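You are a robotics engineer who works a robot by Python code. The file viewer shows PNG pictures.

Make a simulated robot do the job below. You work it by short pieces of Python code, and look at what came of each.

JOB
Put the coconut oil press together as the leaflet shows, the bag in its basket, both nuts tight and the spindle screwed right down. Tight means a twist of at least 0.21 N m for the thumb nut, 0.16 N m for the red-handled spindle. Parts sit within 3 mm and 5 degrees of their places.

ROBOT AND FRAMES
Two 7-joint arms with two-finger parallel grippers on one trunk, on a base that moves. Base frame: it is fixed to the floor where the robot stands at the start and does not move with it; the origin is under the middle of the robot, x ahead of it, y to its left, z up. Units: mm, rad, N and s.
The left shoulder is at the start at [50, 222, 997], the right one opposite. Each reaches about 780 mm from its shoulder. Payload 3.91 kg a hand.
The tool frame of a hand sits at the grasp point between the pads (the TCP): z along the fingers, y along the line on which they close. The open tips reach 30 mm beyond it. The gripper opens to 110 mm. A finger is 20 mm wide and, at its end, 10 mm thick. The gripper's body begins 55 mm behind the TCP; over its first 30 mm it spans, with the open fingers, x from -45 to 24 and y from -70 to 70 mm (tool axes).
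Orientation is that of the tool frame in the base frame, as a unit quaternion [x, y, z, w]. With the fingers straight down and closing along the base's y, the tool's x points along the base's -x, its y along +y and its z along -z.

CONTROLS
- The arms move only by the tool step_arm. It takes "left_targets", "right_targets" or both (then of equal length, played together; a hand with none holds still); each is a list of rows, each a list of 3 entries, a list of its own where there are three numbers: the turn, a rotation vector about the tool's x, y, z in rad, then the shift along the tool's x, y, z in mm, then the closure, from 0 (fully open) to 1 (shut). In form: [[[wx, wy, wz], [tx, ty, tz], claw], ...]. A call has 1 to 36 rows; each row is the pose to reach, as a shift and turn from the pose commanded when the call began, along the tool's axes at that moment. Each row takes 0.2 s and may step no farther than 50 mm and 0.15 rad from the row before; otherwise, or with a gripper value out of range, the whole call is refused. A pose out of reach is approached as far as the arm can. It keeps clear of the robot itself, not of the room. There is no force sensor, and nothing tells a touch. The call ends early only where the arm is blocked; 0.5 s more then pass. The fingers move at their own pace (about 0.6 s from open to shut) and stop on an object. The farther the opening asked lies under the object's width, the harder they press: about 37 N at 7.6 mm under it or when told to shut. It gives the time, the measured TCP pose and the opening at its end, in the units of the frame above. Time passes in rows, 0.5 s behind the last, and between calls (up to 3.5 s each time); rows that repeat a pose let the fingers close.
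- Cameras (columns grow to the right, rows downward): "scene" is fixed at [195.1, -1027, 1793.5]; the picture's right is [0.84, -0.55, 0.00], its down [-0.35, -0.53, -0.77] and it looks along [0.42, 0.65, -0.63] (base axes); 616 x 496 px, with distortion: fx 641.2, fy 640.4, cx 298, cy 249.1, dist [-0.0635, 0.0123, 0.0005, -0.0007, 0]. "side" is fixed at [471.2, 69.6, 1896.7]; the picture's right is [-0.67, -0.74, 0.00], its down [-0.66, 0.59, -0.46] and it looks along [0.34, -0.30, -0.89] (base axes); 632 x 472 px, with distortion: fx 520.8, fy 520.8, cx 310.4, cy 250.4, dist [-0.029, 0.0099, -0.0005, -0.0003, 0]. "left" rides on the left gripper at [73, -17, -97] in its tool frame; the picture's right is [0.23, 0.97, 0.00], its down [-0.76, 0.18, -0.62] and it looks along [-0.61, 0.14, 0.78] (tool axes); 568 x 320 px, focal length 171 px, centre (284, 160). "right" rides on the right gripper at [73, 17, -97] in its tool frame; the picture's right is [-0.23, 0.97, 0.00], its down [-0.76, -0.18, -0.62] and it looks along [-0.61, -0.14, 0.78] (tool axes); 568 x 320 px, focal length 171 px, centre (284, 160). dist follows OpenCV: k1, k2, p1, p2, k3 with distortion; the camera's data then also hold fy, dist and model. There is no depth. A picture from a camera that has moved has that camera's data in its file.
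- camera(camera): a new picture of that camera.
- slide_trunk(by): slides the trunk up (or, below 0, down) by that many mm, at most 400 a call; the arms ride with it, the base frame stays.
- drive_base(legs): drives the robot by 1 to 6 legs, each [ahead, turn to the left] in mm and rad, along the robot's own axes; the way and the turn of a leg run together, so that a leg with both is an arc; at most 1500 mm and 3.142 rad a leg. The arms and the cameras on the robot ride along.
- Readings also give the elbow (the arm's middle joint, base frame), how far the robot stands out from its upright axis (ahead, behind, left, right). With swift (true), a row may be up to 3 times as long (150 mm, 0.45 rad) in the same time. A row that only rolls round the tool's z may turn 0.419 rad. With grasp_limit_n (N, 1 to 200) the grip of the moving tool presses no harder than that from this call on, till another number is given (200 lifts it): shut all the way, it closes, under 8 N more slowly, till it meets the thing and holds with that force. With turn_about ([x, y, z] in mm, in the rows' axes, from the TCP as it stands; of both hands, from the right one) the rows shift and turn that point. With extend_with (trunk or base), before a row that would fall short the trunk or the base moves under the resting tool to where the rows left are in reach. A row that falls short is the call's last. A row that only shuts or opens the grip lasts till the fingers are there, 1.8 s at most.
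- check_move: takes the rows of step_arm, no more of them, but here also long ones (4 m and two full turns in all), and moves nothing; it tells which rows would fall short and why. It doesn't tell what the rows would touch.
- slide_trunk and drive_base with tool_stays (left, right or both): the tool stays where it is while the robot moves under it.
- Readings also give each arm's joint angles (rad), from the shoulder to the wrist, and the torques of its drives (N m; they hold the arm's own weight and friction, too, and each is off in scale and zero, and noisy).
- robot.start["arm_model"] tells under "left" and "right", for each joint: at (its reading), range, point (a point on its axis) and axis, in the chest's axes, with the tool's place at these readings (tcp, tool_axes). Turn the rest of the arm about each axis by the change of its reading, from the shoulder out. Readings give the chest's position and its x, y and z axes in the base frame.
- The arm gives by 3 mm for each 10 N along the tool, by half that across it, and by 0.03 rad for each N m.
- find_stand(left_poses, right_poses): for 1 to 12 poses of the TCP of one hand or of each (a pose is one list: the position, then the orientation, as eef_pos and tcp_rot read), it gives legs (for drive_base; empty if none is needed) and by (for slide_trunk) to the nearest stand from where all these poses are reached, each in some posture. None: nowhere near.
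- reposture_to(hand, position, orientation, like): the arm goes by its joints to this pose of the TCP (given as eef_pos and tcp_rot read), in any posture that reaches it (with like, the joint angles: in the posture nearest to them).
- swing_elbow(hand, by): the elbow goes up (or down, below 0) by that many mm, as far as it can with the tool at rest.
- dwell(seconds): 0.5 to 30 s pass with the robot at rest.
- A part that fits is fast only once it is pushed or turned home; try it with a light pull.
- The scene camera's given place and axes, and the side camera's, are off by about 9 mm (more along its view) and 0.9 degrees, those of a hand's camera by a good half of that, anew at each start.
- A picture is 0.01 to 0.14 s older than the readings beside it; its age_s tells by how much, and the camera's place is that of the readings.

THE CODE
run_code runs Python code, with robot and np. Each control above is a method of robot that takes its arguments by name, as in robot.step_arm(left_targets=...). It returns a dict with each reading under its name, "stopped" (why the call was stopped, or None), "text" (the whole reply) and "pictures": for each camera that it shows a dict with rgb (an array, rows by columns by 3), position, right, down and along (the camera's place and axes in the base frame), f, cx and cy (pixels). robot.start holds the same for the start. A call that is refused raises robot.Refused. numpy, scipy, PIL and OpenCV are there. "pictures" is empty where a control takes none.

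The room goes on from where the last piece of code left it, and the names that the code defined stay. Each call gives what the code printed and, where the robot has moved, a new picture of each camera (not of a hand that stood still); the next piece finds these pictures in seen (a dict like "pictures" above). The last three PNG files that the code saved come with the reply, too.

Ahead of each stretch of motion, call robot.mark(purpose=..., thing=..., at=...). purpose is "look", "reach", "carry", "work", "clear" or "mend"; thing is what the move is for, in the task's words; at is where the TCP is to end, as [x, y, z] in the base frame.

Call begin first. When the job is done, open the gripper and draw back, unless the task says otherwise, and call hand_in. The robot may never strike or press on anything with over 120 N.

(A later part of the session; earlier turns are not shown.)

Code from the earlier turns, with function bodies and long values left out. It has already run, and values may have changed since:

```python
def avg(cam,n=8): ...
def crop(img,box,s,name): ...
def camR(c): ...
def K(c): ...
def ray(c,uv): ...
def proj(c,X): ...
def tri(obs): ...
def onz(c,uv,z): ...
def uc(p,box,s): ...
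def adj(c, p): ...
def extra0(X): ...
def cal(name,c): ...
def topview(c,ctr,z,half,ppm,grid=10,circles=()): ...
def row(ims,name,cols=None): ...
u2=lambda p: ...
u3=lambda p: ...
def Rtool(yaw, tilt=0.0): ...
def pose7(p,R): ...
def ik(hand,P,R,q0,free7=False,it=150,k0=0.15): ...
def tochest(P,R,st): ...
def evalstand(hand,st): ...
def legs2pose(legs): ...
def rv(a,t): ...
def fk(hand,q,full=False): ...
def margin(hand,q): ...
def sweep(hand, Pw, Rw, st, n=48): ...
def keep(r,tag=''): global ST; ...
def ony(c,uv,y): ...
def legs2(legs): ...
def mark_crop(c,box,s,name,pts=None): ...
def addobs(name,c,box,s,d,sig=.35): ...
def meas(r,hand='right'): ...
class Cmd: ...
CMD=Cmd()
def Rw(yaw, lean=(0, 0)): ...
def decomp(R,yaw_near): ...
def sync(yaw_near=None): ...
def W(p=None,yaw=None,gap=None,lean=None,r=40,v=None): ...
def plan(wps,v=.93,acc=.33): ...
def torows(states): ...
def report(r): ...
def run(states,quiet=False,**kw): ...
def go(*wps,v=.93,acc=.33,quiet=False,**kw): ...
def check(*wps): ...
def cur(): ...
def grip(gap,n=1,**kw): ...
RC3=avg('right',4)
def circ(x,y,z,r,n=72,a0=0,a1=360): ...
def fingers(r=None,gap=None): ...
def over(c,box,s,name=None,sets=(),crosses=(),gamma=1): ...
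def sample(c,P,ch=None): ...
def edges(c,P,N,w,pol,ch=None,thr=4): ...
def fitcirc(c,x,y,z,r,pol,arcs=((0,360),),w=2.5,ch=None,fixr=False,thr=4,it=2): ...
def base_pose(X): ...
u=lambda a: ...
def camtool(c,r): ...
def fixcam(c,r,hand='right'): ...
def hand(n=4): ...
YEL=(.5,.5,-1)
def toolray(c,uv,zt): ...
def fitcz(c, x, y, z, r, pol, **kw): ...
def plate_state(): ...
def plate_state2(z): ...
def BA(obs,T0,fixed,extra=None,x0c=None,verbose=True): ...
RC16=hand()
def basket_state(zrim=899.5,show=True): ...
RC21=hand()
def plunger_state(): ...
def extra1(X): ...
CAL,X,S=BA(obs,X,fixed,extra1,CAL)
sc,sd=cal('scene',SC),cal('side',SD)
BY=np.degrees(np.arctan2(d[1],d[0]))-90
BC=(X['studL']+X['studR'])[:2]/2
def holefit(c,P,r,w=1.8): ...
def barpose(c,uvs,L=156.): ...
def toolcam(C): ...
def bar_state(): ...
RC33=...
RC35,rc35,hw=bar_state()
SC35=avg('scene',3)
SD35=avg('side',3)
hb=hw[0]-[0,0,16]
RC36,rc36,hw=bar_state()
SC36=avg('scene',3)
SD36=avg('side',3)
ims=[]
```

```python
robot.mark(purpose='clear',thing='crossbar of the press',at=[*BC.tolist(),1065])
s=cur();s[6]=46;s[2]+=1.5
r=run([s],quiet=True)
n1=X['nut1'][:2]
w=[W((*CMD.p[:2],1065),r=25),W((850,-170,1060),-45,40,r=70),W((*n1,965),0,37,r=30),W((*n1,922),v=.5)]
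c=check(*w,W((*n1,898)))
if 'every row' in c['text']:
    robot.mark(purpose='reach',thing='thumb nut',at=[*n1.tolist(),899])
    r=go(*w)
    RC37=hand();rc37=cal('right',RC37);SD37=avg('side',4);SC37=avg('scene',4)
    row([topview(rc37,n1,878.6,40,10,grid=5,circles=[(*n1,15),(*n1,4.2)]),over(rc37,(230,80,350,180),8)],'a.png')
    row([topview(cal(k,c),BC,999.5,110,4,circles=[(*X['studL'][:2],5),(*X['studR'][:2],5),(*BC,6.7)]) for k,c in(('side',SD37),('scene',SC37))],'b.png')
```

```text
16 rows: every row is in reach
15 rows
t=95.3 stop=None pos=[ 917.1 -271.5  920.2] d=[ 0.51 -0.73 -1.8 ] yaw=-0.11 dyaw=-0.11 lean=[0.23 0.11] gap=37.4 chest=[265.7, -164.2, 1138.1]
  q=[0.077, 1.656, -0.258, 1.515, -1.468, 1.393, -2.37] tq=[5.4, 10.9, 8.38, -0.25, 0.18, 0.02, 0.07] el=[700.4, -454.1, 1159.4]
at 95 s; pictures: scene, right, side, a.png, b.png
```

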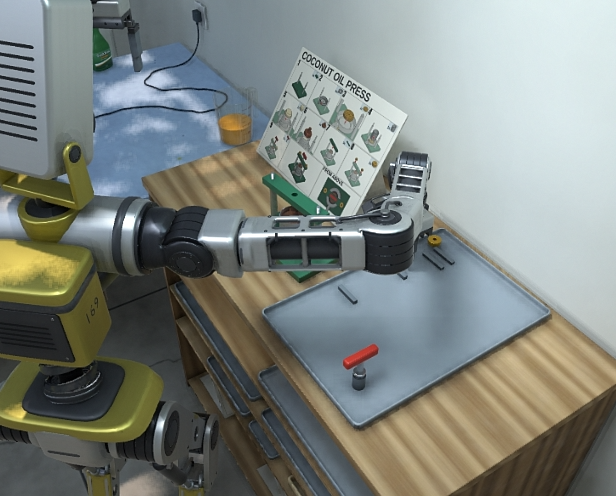

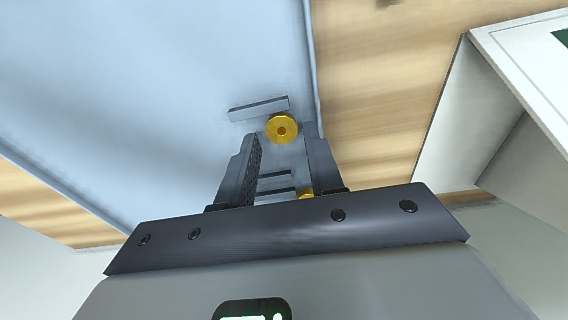

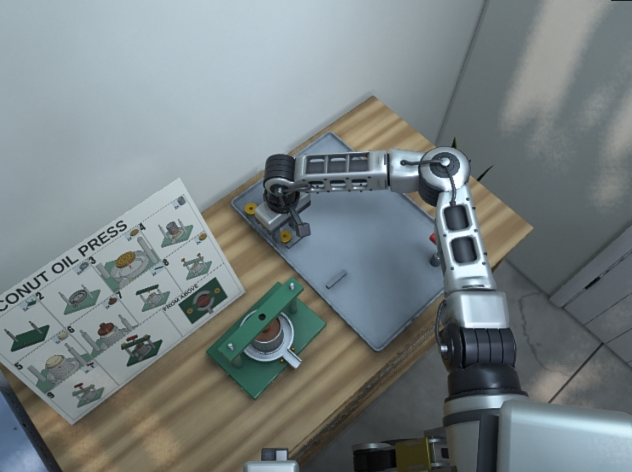

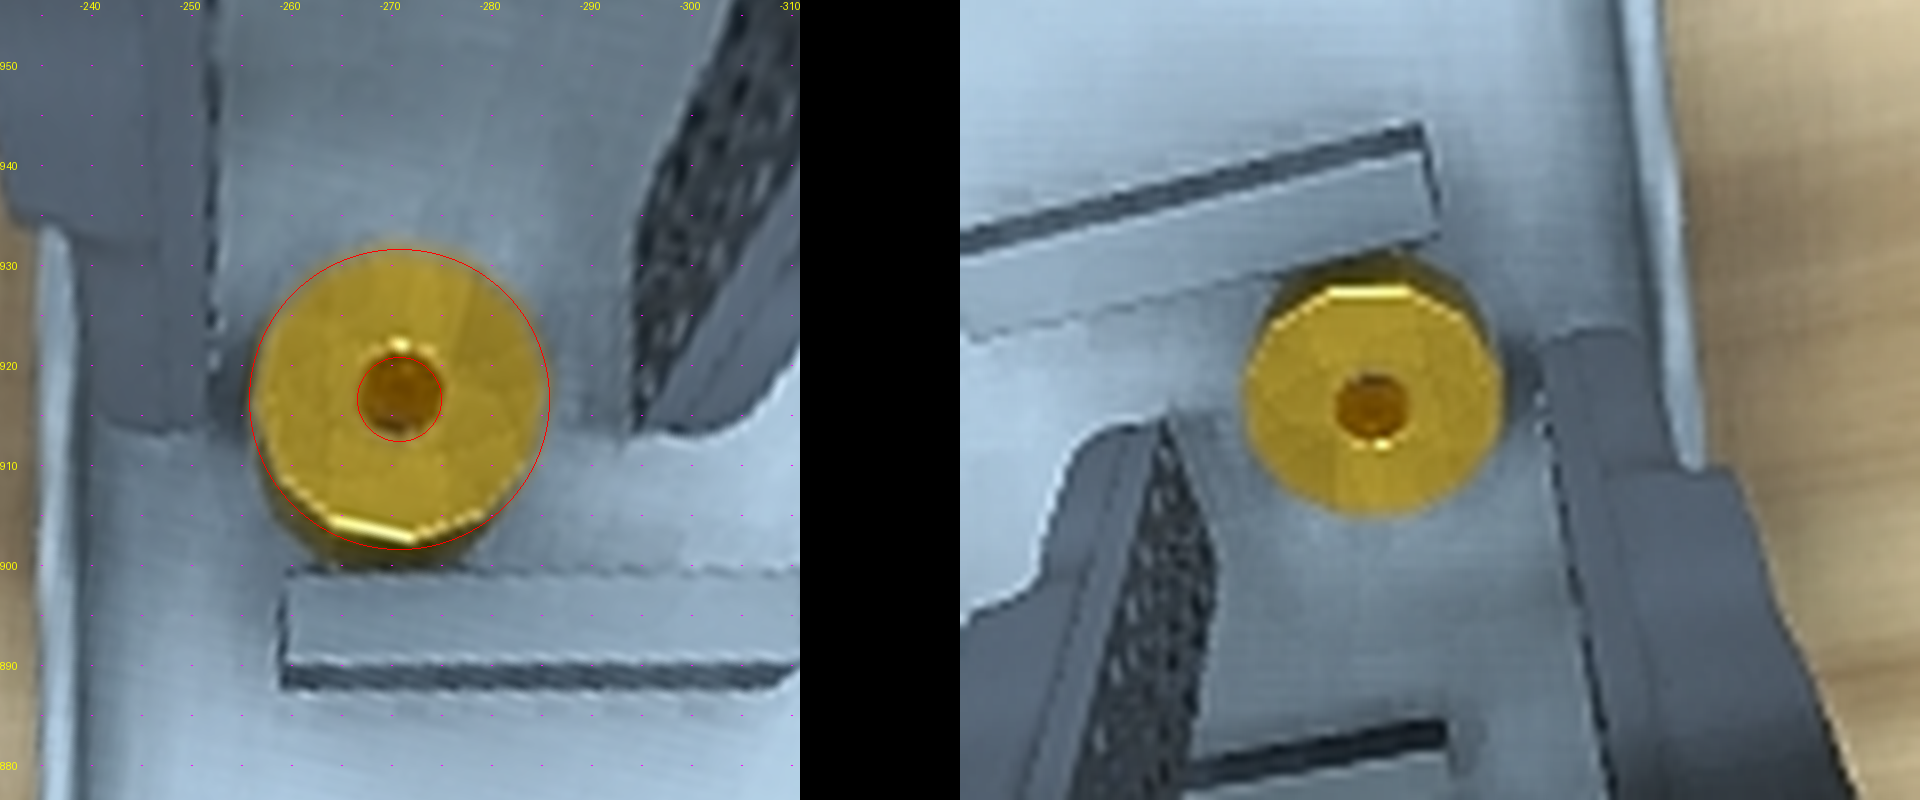

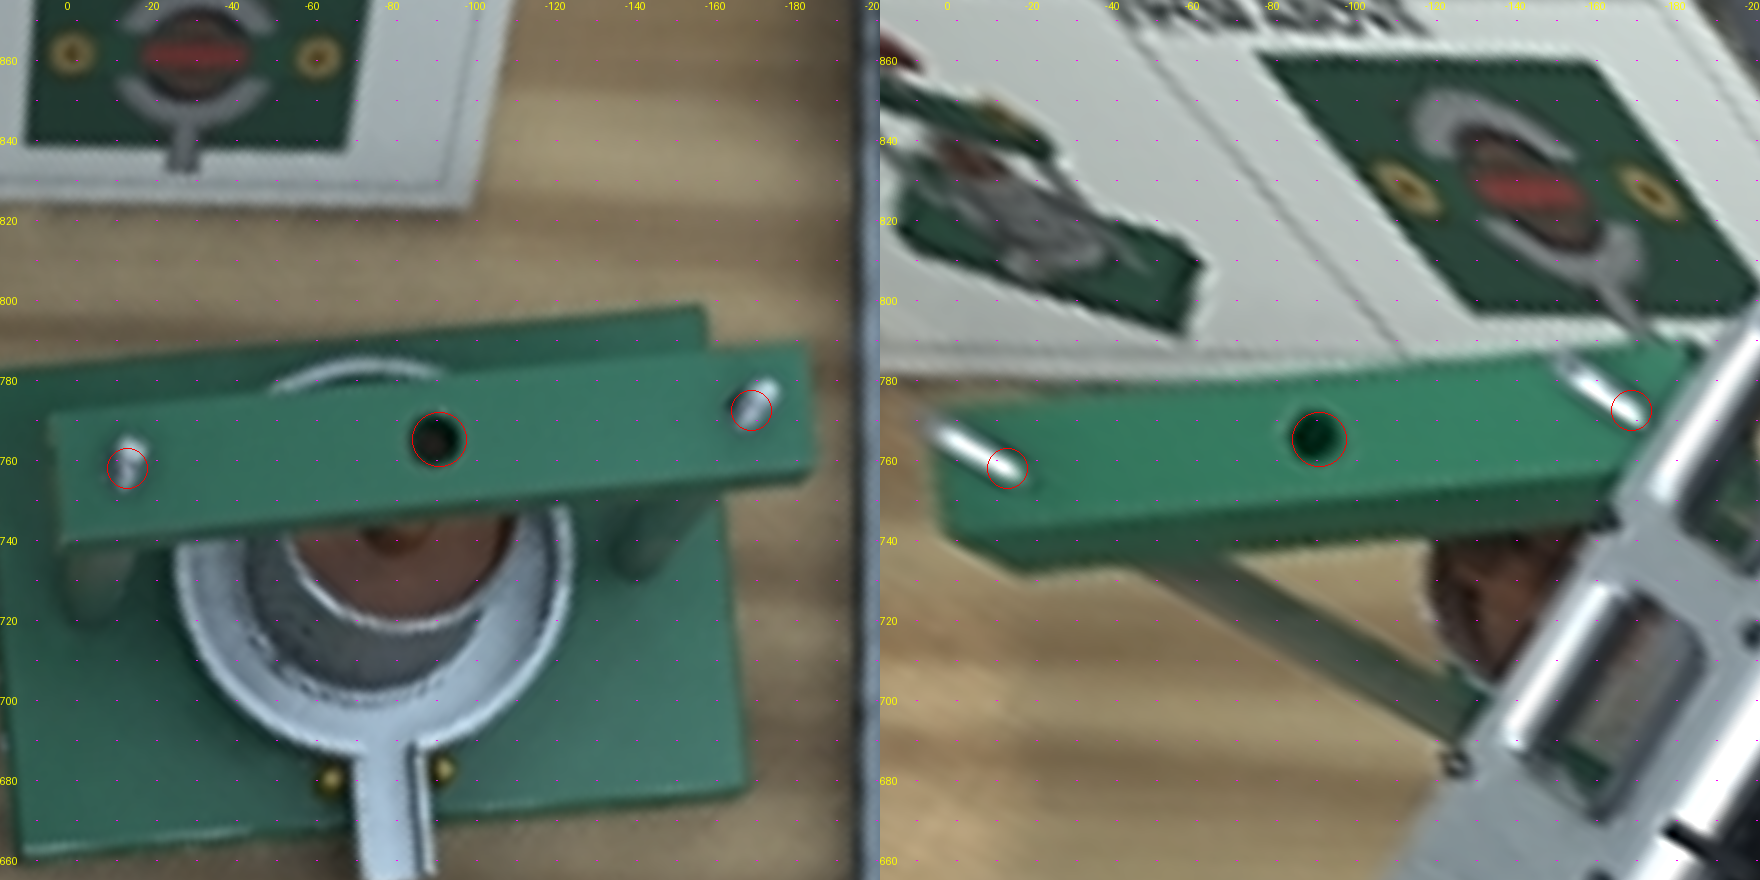

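```python
st=plan([W((CMD.p[0]+.6,CMD.p[1]+.3,911),-12,34,r=3,v=.8),W((CMD.p[0]+.6,CMD.p[1]+.3,900.5),v=.15)],acc=.3);s=st[-1].copy();s[6]=0
r=run(np.vstack([st,st[-1],s]),grasp_limit_n=18)
RC38=hand();tc=toolcam(RC38)
def nutview(C,zt=21.5,half=24,ppm=14,circles=()):
    return topview(toolcam(C),(0,0),-zt,half,ppm,grid=5,circles=circles or [(0,0,15),(0,0,4.3)])
row([nutview(RC38),over(cal('right',RC38),(240,100,325,180),8)],'a.png')
```

```text
8 rows
t=97.6 stop=None pos=[ 917.6 -269.6  901.6] d=[0.41 0.87 1.1 ] yaw=-12.06 dyaw=-0.06 lean=[0.37 0.19] gap=28.7 chest=[265.6, -164.2, 1138.1]
  q=[0.054, 1.606, -0.246, 1.501, -1.517, 1.381, -2.162] tq=[5.68, 10.32, 8.86, -0.32, -0.02, 0.09, 0.03] el=[700.0, -451.9, 1142.4]
at 98 s; pictures: scene, right, side, a.png
```

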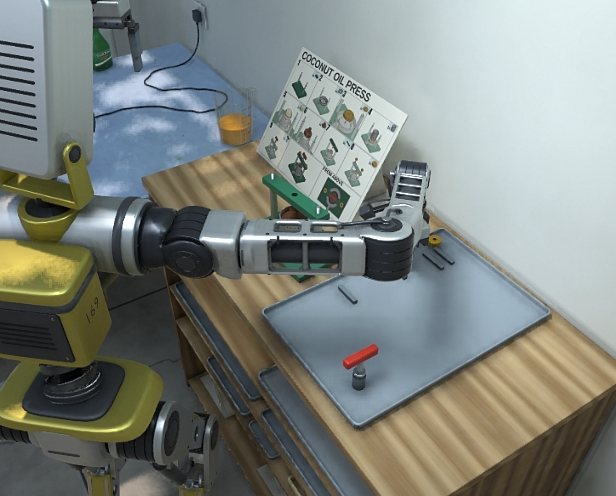

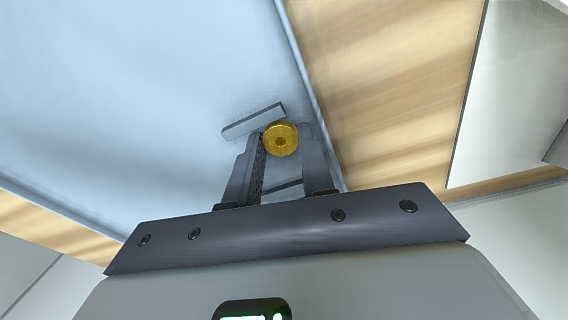

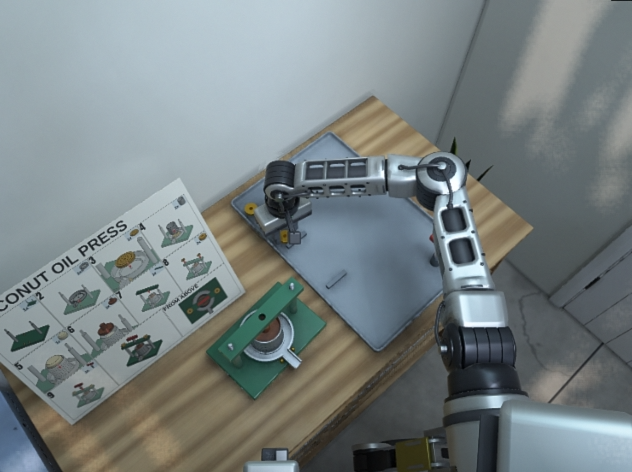

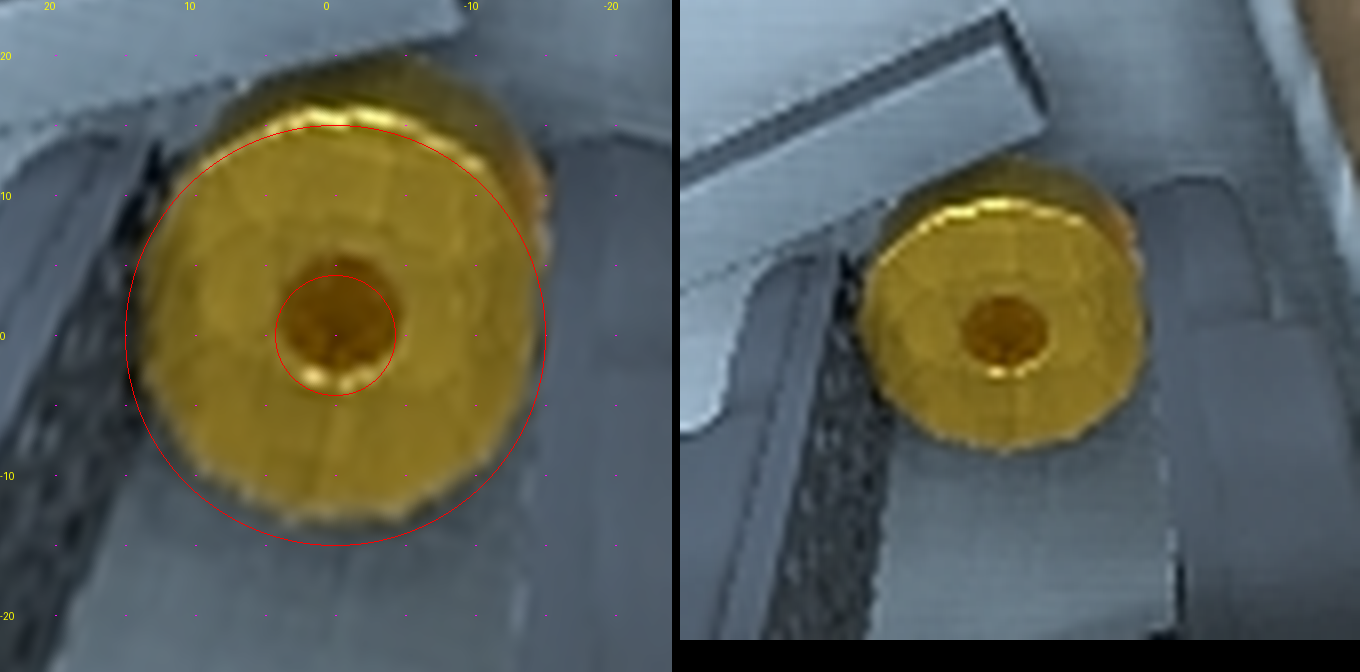

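```python
sl=X['studL'][:2].copy();sr=X['studR'][:2].copy()
w=[W((*CMD.p[:2],965),r=35,v=.7),W((850,-170,1075),20,r=90),W((*sl,1108),62,r=15),W((*sl,1096),v=.3)]
c=check(*w,W((*sl,1045),r=0),W(yaw=-262))
if 'every row' in c['text']:
    robot.mark(purpose='carry',thing='thumb nut',at=[*sl.tolist(),1050])
    r=go(*w,v=.85,acc=.25)
    RC39=hand();rc39=cal('right',RC39)
    over(rc39,(170,0,400,200),7,'a.png',[circ(*X['studL'],3),circ(*BC,1000,6.7)],[X[k] for k in('cFL','cBL','studR','pinBL','pinFL')])
    topview(rc39,(762,-50),1000,75,8,circles=[(*sl,5),(*BC,6.7)]).save('b.png')
```

```text
57 rows: every row is in reach
15 rows
t=101.1 stop=None pos=[ 756.7  -12.  1097.7] d=[-1.14  0.61  1.7 ] yaw=61.69 dyaw=-0.31 lean=[0. 0.] gap=28.7 chest=[265.1, -164.3, 1136.7]
  q=[-0.66, 2.349, 0.801, 1.682, -0.99, 1.487, -2.745] tq=[10.27, 4.15, 7.6, -2.15, 0.1, 0.03, 0.07] el=[714.1, -295.8, 1303.8]
at 101 s; pictures: scene, right, side, a.png, b.png
```

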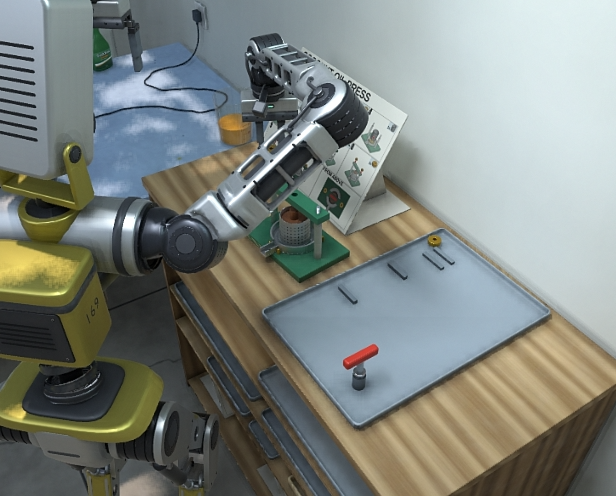

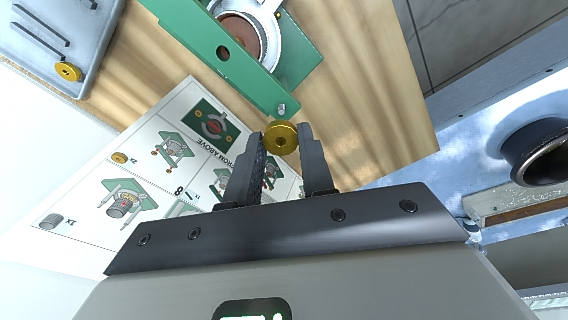

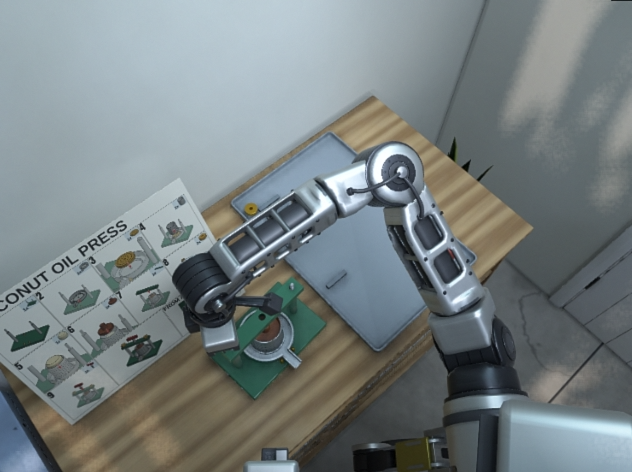

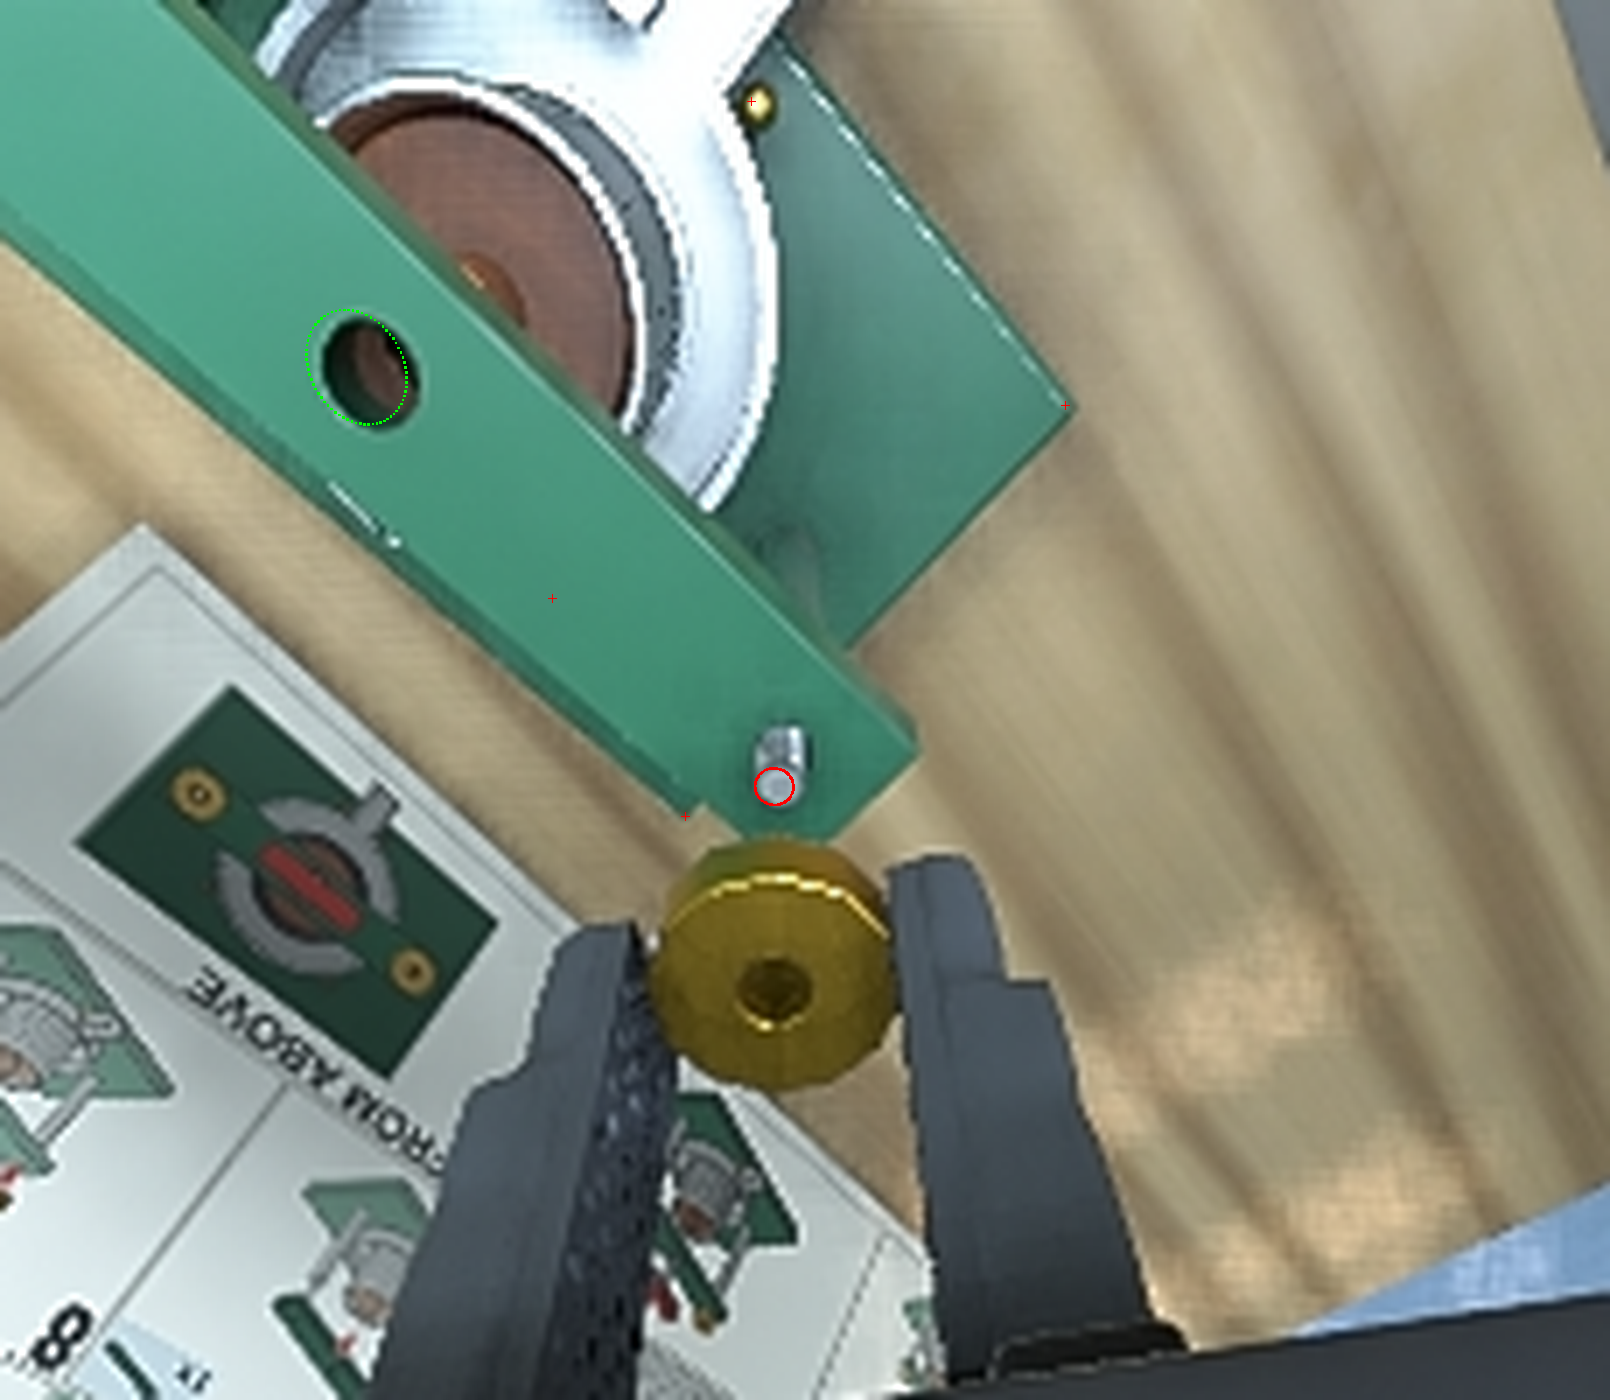

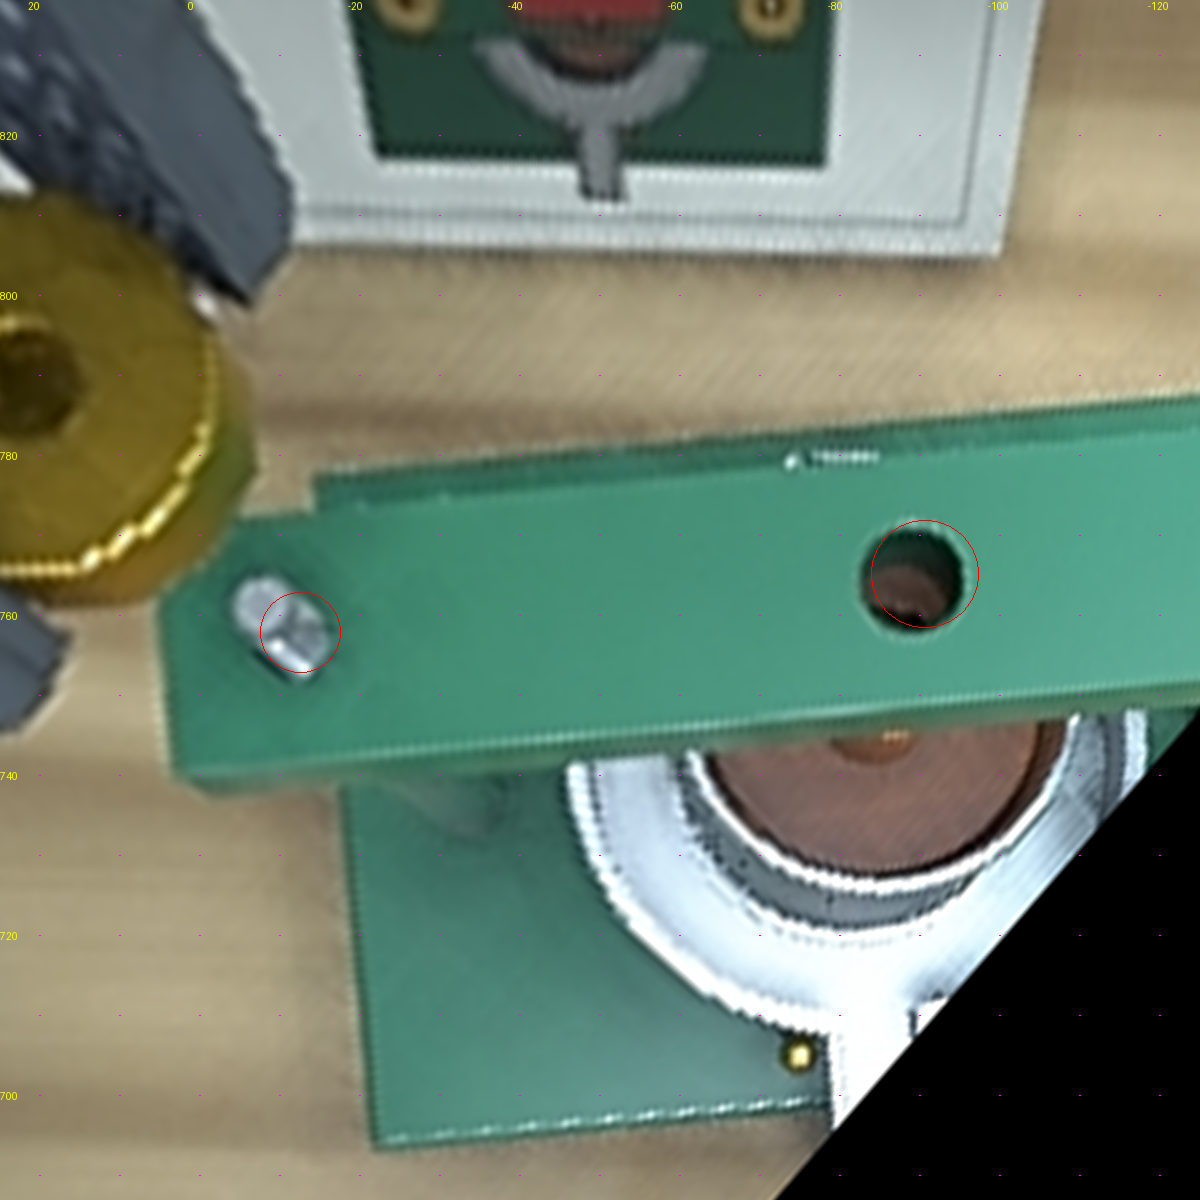

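```python
GRN=(-.3,1,-.3)
def hole(c,z=1000.):
    f=fitcirc(c,*BC+[-.4,1.2],z,6.5,1,ch=GRN,w=3,thr=3,it=3);return f
def barline(c,lat0,lat1,fw,z,pol,ch,w=2.5):
    # edge parallel to the bar at offset fw (along base x)
    ex,ey=np.r_[u(BY),0],np.r_[u(BY+90),0];P=np.array([np.r_[BC,z]+ex*fw+ey*t for t in np.linspace(lat0,lat1,25)])
    E=edges(c,P,np.tile(ex,(25,1)),w,pol,ch,2);return np.median((E-np.r_[BC,z])@ex),len(E)
def barend(c,side,z=1000.,f0=-14,f1=0):
    ex,ey=np.r_[u(BY),0],np.r_[u(BY+90),0]*side;P=np.array([np.r_[BC,z]+ex*t+ey*94.5 for t in np.linspace(f0,f1,15)])
    E=edges(c,P,np.tile(ey,(15,1)),3.5,-1,(-1,1,0),2);return (np.median((E-np.r_[BC,z])@ey),len(E)) if len(E) else None
h39=hole(rc39);print(h39[:3],barend(rc39,1))
s39=fitcirc(rc39,*X['studL'],3.2,-1,ch=(.5,-.3,.8),w=1.5,arcs=((-40,140),),thr=2,fixr=True);print('stud',s39[:3],onz(rc39,uc((775,786),(170,0),7),1014.3))
tc=toolcam(RC39);print('nut',fitcirc(tc,0,0,-23.3,14.6,-1,ch=YEL,w=2,arcs=((-50,50),(130,230)))[:3])
row([nutview(RC39,23.3),topview(rc39,sl,1014.3,24,14,grid=5,circles=[(*sl,3)])],'a.png')
```

```text
(array([764.41, -89.01,   6.54]), np.float64(0.06531871946665335), 120) (np.float64(95.87120701129223), 15)
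stud (array([757.05, -12.25,   3.2 ]), np.float64(0.03145399085125167), 60) [ 757.68  -12.64 1014.3 ]
nut (array([ 1.1 , -0.22, 14.77]), np.float64(0.17674725043529893), 66)
at 101 s; pictures: a.png
```

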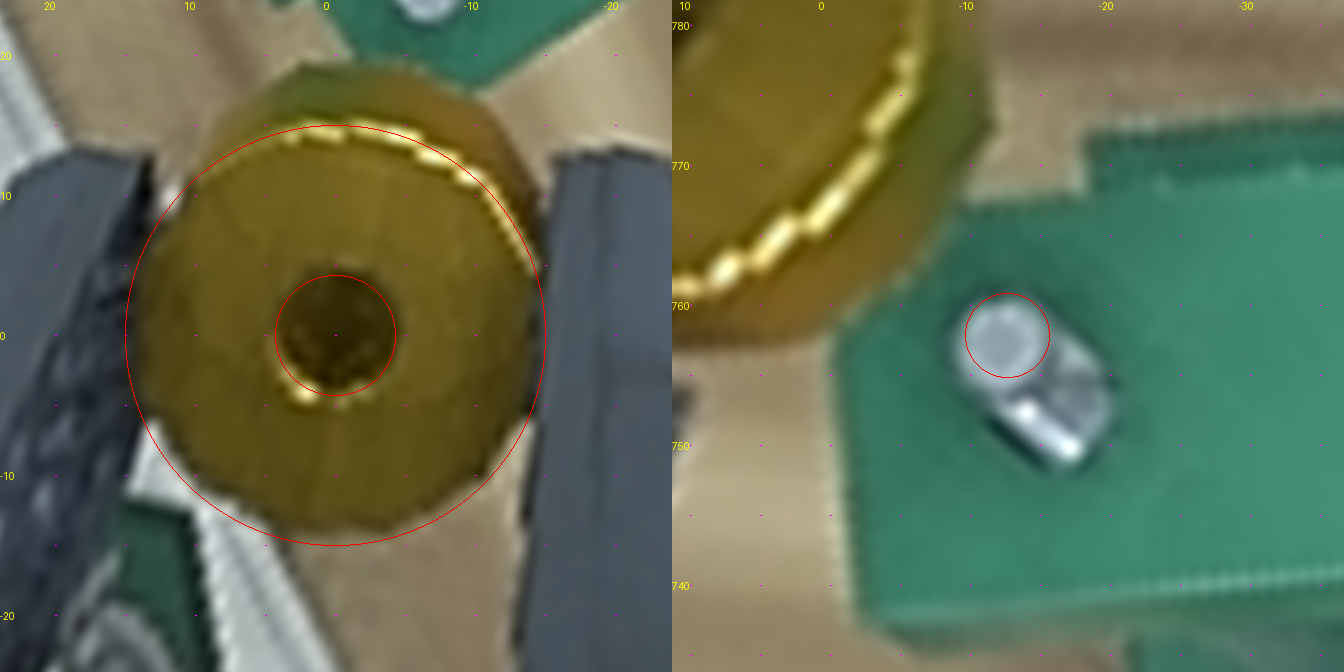

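```python
DL=np.array([757.4,-12.4])-h39[0][:2]
r=go(W((CMD.p[0]+.7,CMD.p[1]-.1,1053.5),v=.3),acc=.12)
def nut_state(D,side,nt=(.3,.1)):
    C=hand();c=cal('right',C);p,R=C['tool'];h=hole(c)
    e=barend(c,side)
    stud=h[0][:2]+D;n=(p+R@[*nt,35.3]);print('hole',h[:3],'end',e,'stud',stud,'nut bottom',n,'stud-nut',stud-n[:2]);return C,c,stud-n[:2]
RC40,rc40,off=nut_state(DL,1)
over(rc40,(190,20,370,180),7,'a.png',[circ(*X['studL'],3)],[X[k] for k in('cFL','cBL','studR','pinBL','pinFL')])
```

```text
6 rows
t=102.5 stop=None pos=[ 759.3  -13.  1054.6] d=[ 0.76 -0.29  1.1 ] yaw=62.16 dyaw=0.16 lean=[-0.1  -0.06] gap=28.7 chest=[265.1, -164.2, 1136.7]
  q=[-0.717, 2.328, 0.759, 1.745, -1.047, 1.382, -2.73] tq=[10.83, 3.31, 7.7, -1.97, -0.01, 0.07, 0.03] el=[721.9, -294.4, 1287.3]
hole (array([765.67, -89.91,   6.62]), np.float64(0.06434000686900365), 120) end (np.float64(91.33906980245713), 5) stud [758.66 -13.3 ] nut bottom [ 759.36  -13.23 1019.44] stud-nut [-0.7  -0.07]
at 103 s; pictures: scene, right, side, a.png
```

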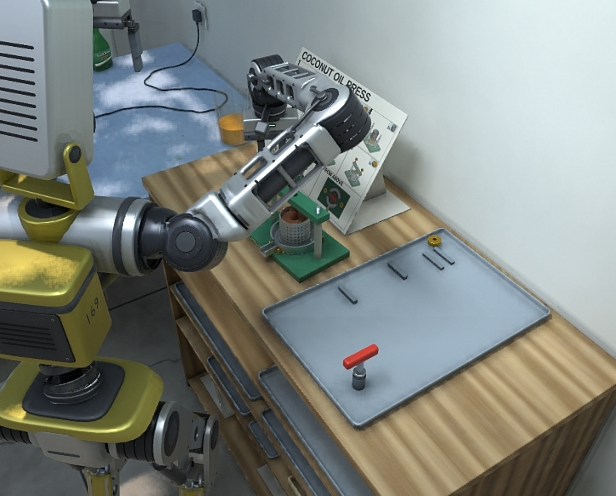

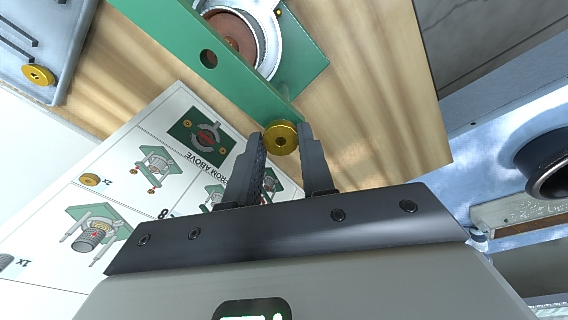

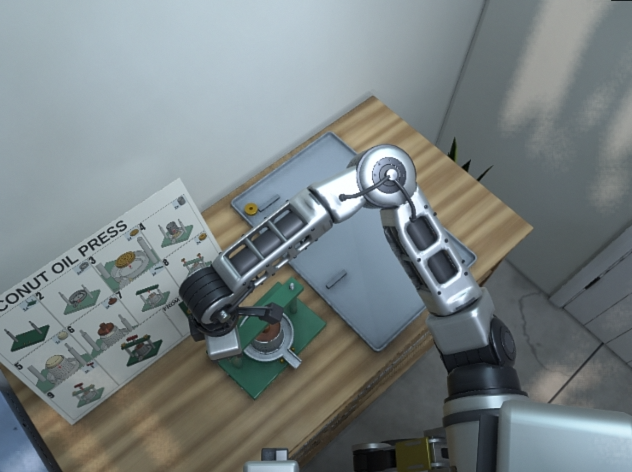

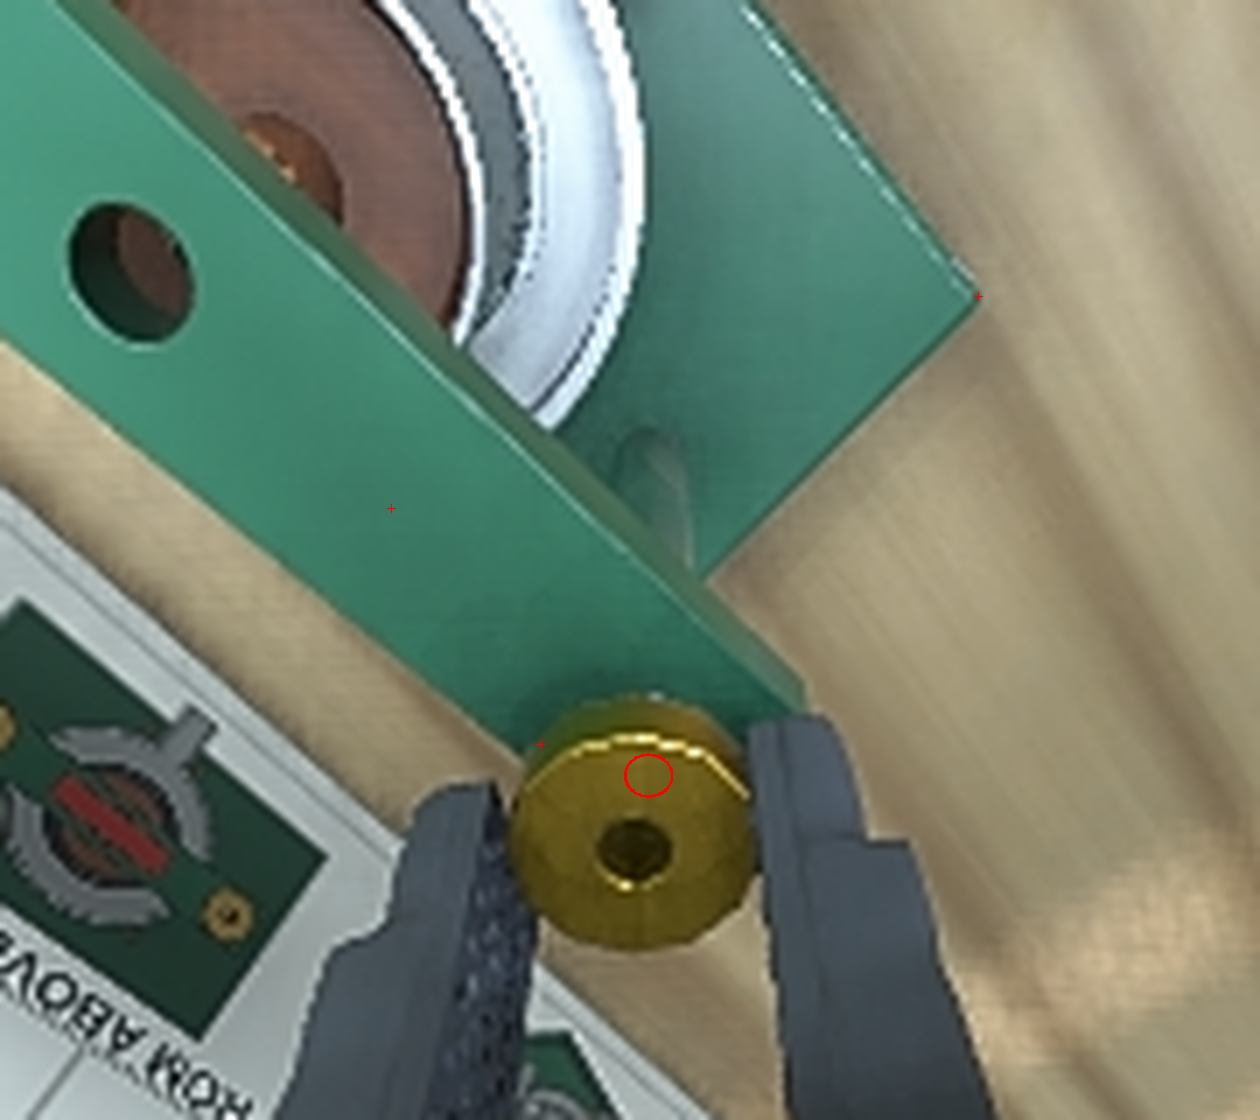

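```python
r=go(W(CMD.p+[-.7,0,-2.5],r=1,v=.06),W(CMD.p+[-.7,0,-7.5],v=.06),acc=.1)
RC41,rc41,off=nut_state(DL,1)
row([nutview(RC40,23.3),nutview(RC41,23.3)],'a.png')
```

```text
3 rows
t=103.4 stop=None pos=[ 758.   -13.1 1047.2] d=[ 0.16 -0.39  1.2 ] yaw=62.16 dyaw=0.16 lean=[-0.1  -0.06] gap=28.7 chest=[265.1, -164.2, 1136.7]
  q=[-0.73, 2.327, 0.752, 1.756, -1.058, 1.363, -2.721] tq=[10.89, 3.65, 7.71, -1.92, -0.01, 0.09, 0.02] el=[721.8, -295.8, 1285.8]
hole (array([765.28, -90.43,   6.63]), np.float64(0.0763837232913489), 120) end None stud [758.27 -13.82] nut bottom [ 758.02  -13.42 1011.79] stud-nut [ 0.25 -0.4 ]
at 103 s; pictures: scene, right, side, a.png
```

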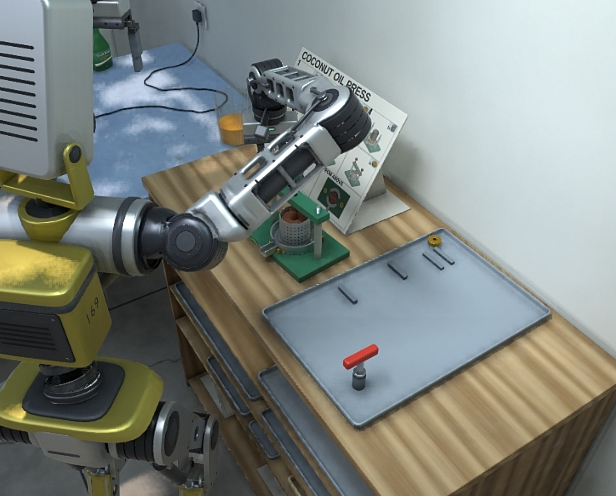

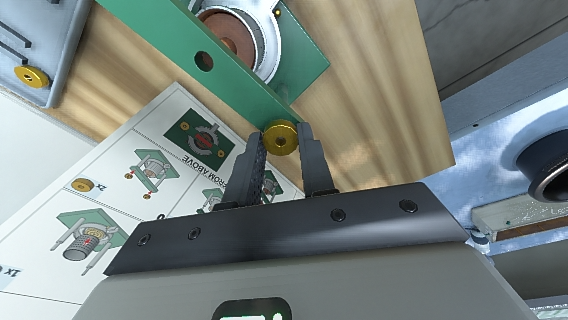

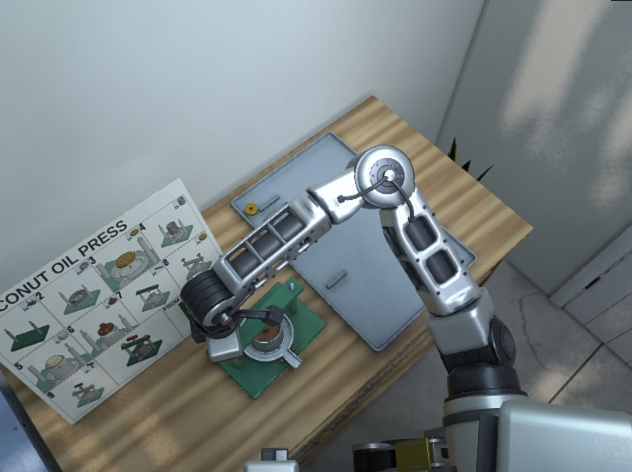

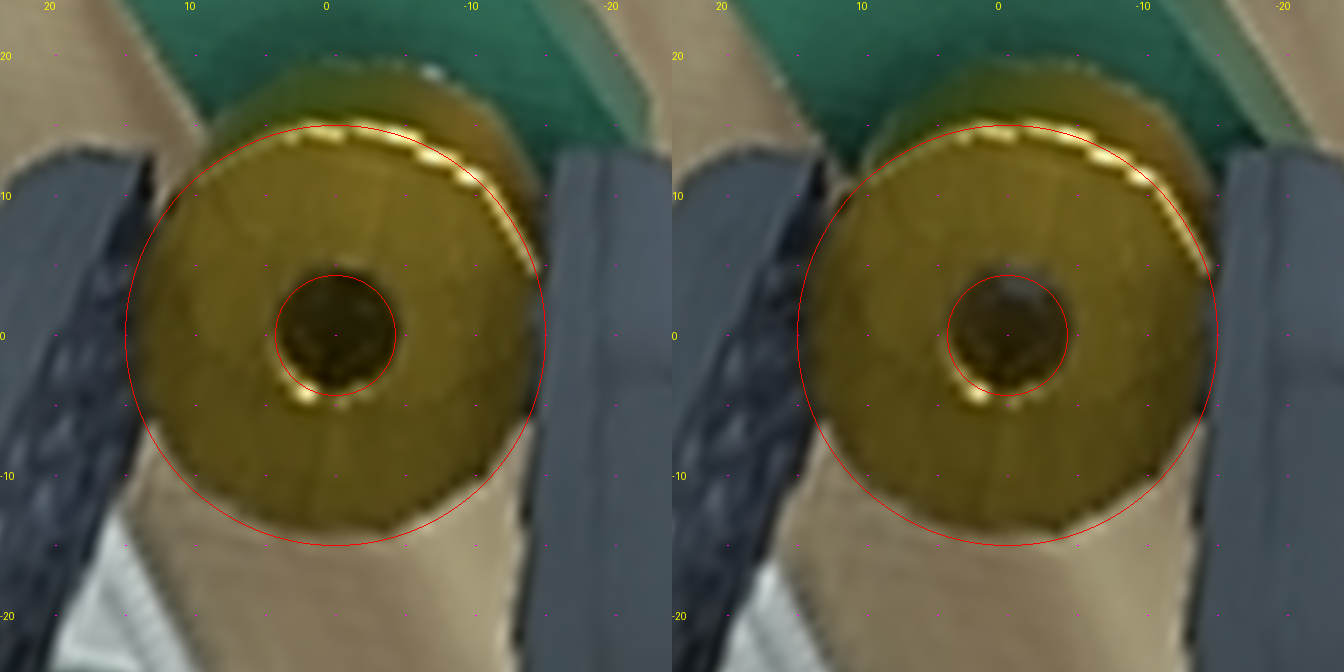

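```python
r=go(W(CMD.p+[0,-.1,-3.5],v=.05),acc=.1)
RC42,rc42,off=nut_state(DL,1)
row([nutview(RC41,23.3),nutview(RC42,23.3)],'a.png')
```

```text
2 rows
t=104.2 stop=None pos=[ 758.6  -12.3 1044.2] d=[0.76 0.51 1.7 ] yaw=62.26 dyaw=0.26 lean=[ 0.12 -0.2 ] gap=28.7 chest=[265.2, -164.0, 1136.7]
  q=[-0.73, 2.323, 0.75, 1.763, -1.063, 1.354, -2.719] tq=[9.67, 3.73, 6.53, -1.46, 0.23, 0.45, -0.01] el=[721.1, -293.3, 1284.1]
hole (array([765.8 , -89.53,   6.6 ]), np.float64(0.06565218685332619), 120) end None stud [758.79 -12.92] nut bottom [ 758.66  -12.51 1009.01] stud-nut [ 0.13 -0.41]
at 104 s; pictures: scene, side, a.png
```

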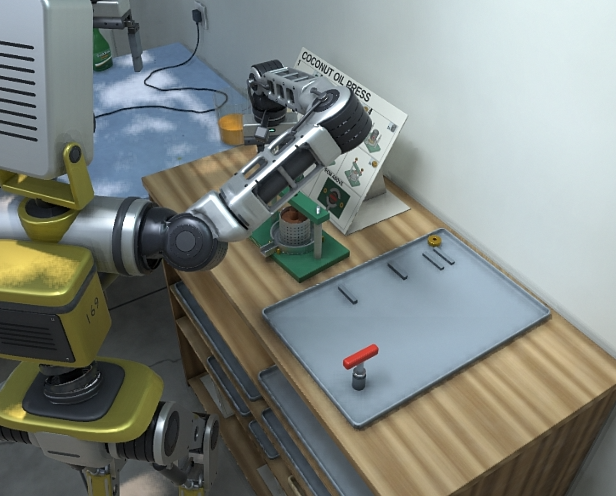

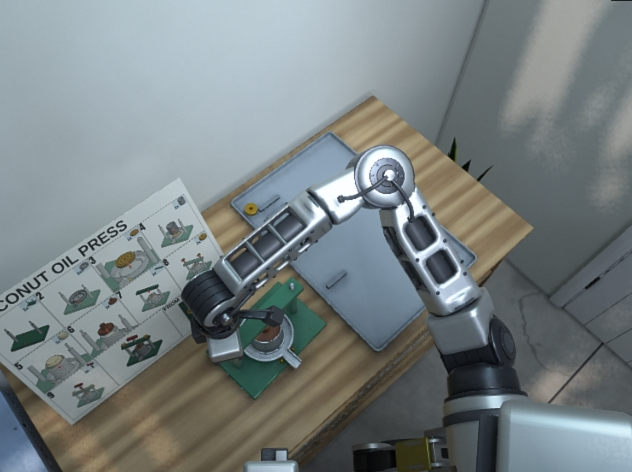

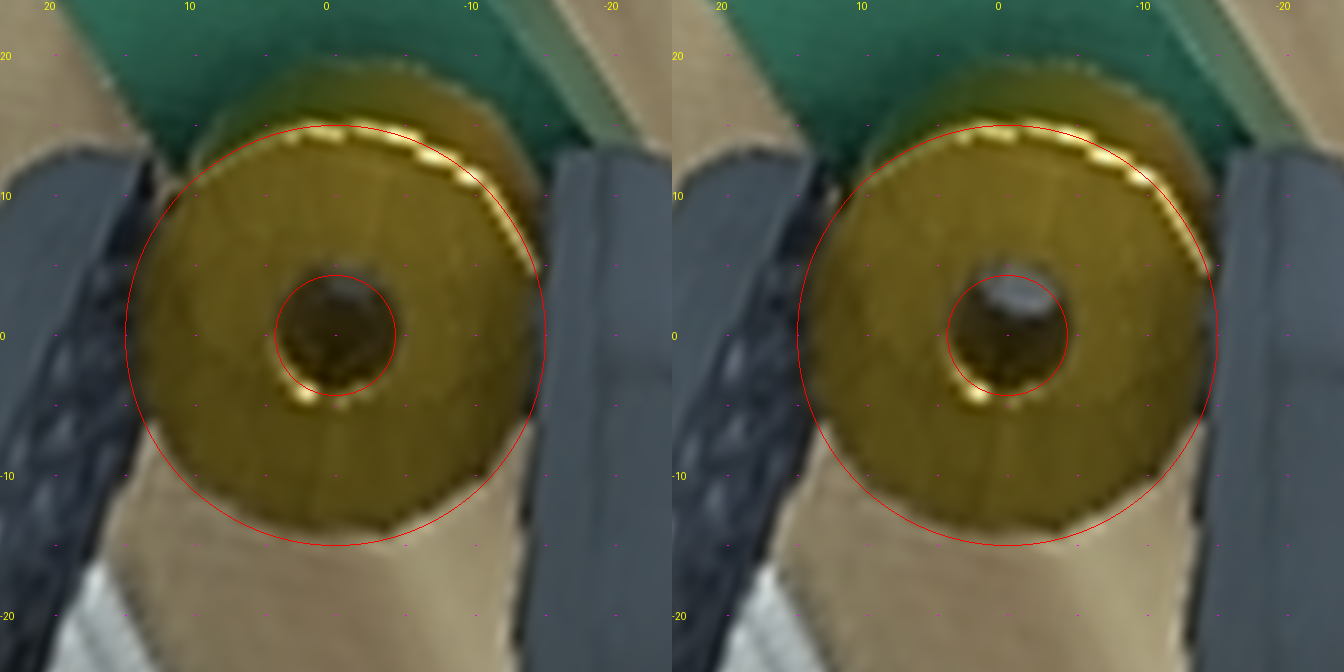

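```python
def roll_states(yaw_to,dz=0.,vmax=23.,acc=9.,gap=None,s0=None):
    s0=cur() if s0 is None else s0;D=yaw_to-s0[3];n=1
    while True:
        k=np.arange(1,n+1);v=np.minimum(vmax,np.minimum(k,n+1-k)*acc)
        if v.sum()>=abs(D): break
        n+=1
    f=np.cumsum(v)/v.sum();S=np.tile(s0,(n,1));S[:,3]+=D*f;S[:,2]+=dz*f
    if gap is not None: S[:,6]=gap
    return S
CMD.lean=np.array([0.,0.])
robot.mark(purpose='work',thing='thumb nut',at=[*sl.tolist(),1036])
try:
    r=run(roll_states(CMD.yaw-120,-.5,vmax=16,acc=6))
except robot.Refused as e:
    print('refused',e)
RC43=hand();row([nutview(RC42,23.3),nutview(RC43,23.3)],'a.png')
```

```text
10 rows
t=106.5 stop=None pos=[ 759.3  -13.4 1042.2] d=[ 1.46 -0.59  0.2 ] yaw=-58.15 dyaw=-0.15 lean=[ 0.1  -0.06] gap=28.7 chest=[265.0, -164.8, 1138.1]
  q=[-0.656, 2.388, 0.616, 1.766, -0.984, 1.272, -0.665] tq=[12.51, 4.23, 7.89, -2.7, 0.05, -0.08, 0.07] el=[711.4, -289.1, 1307.3]
at 106 s; pictures: scene, right, side, a.png
```

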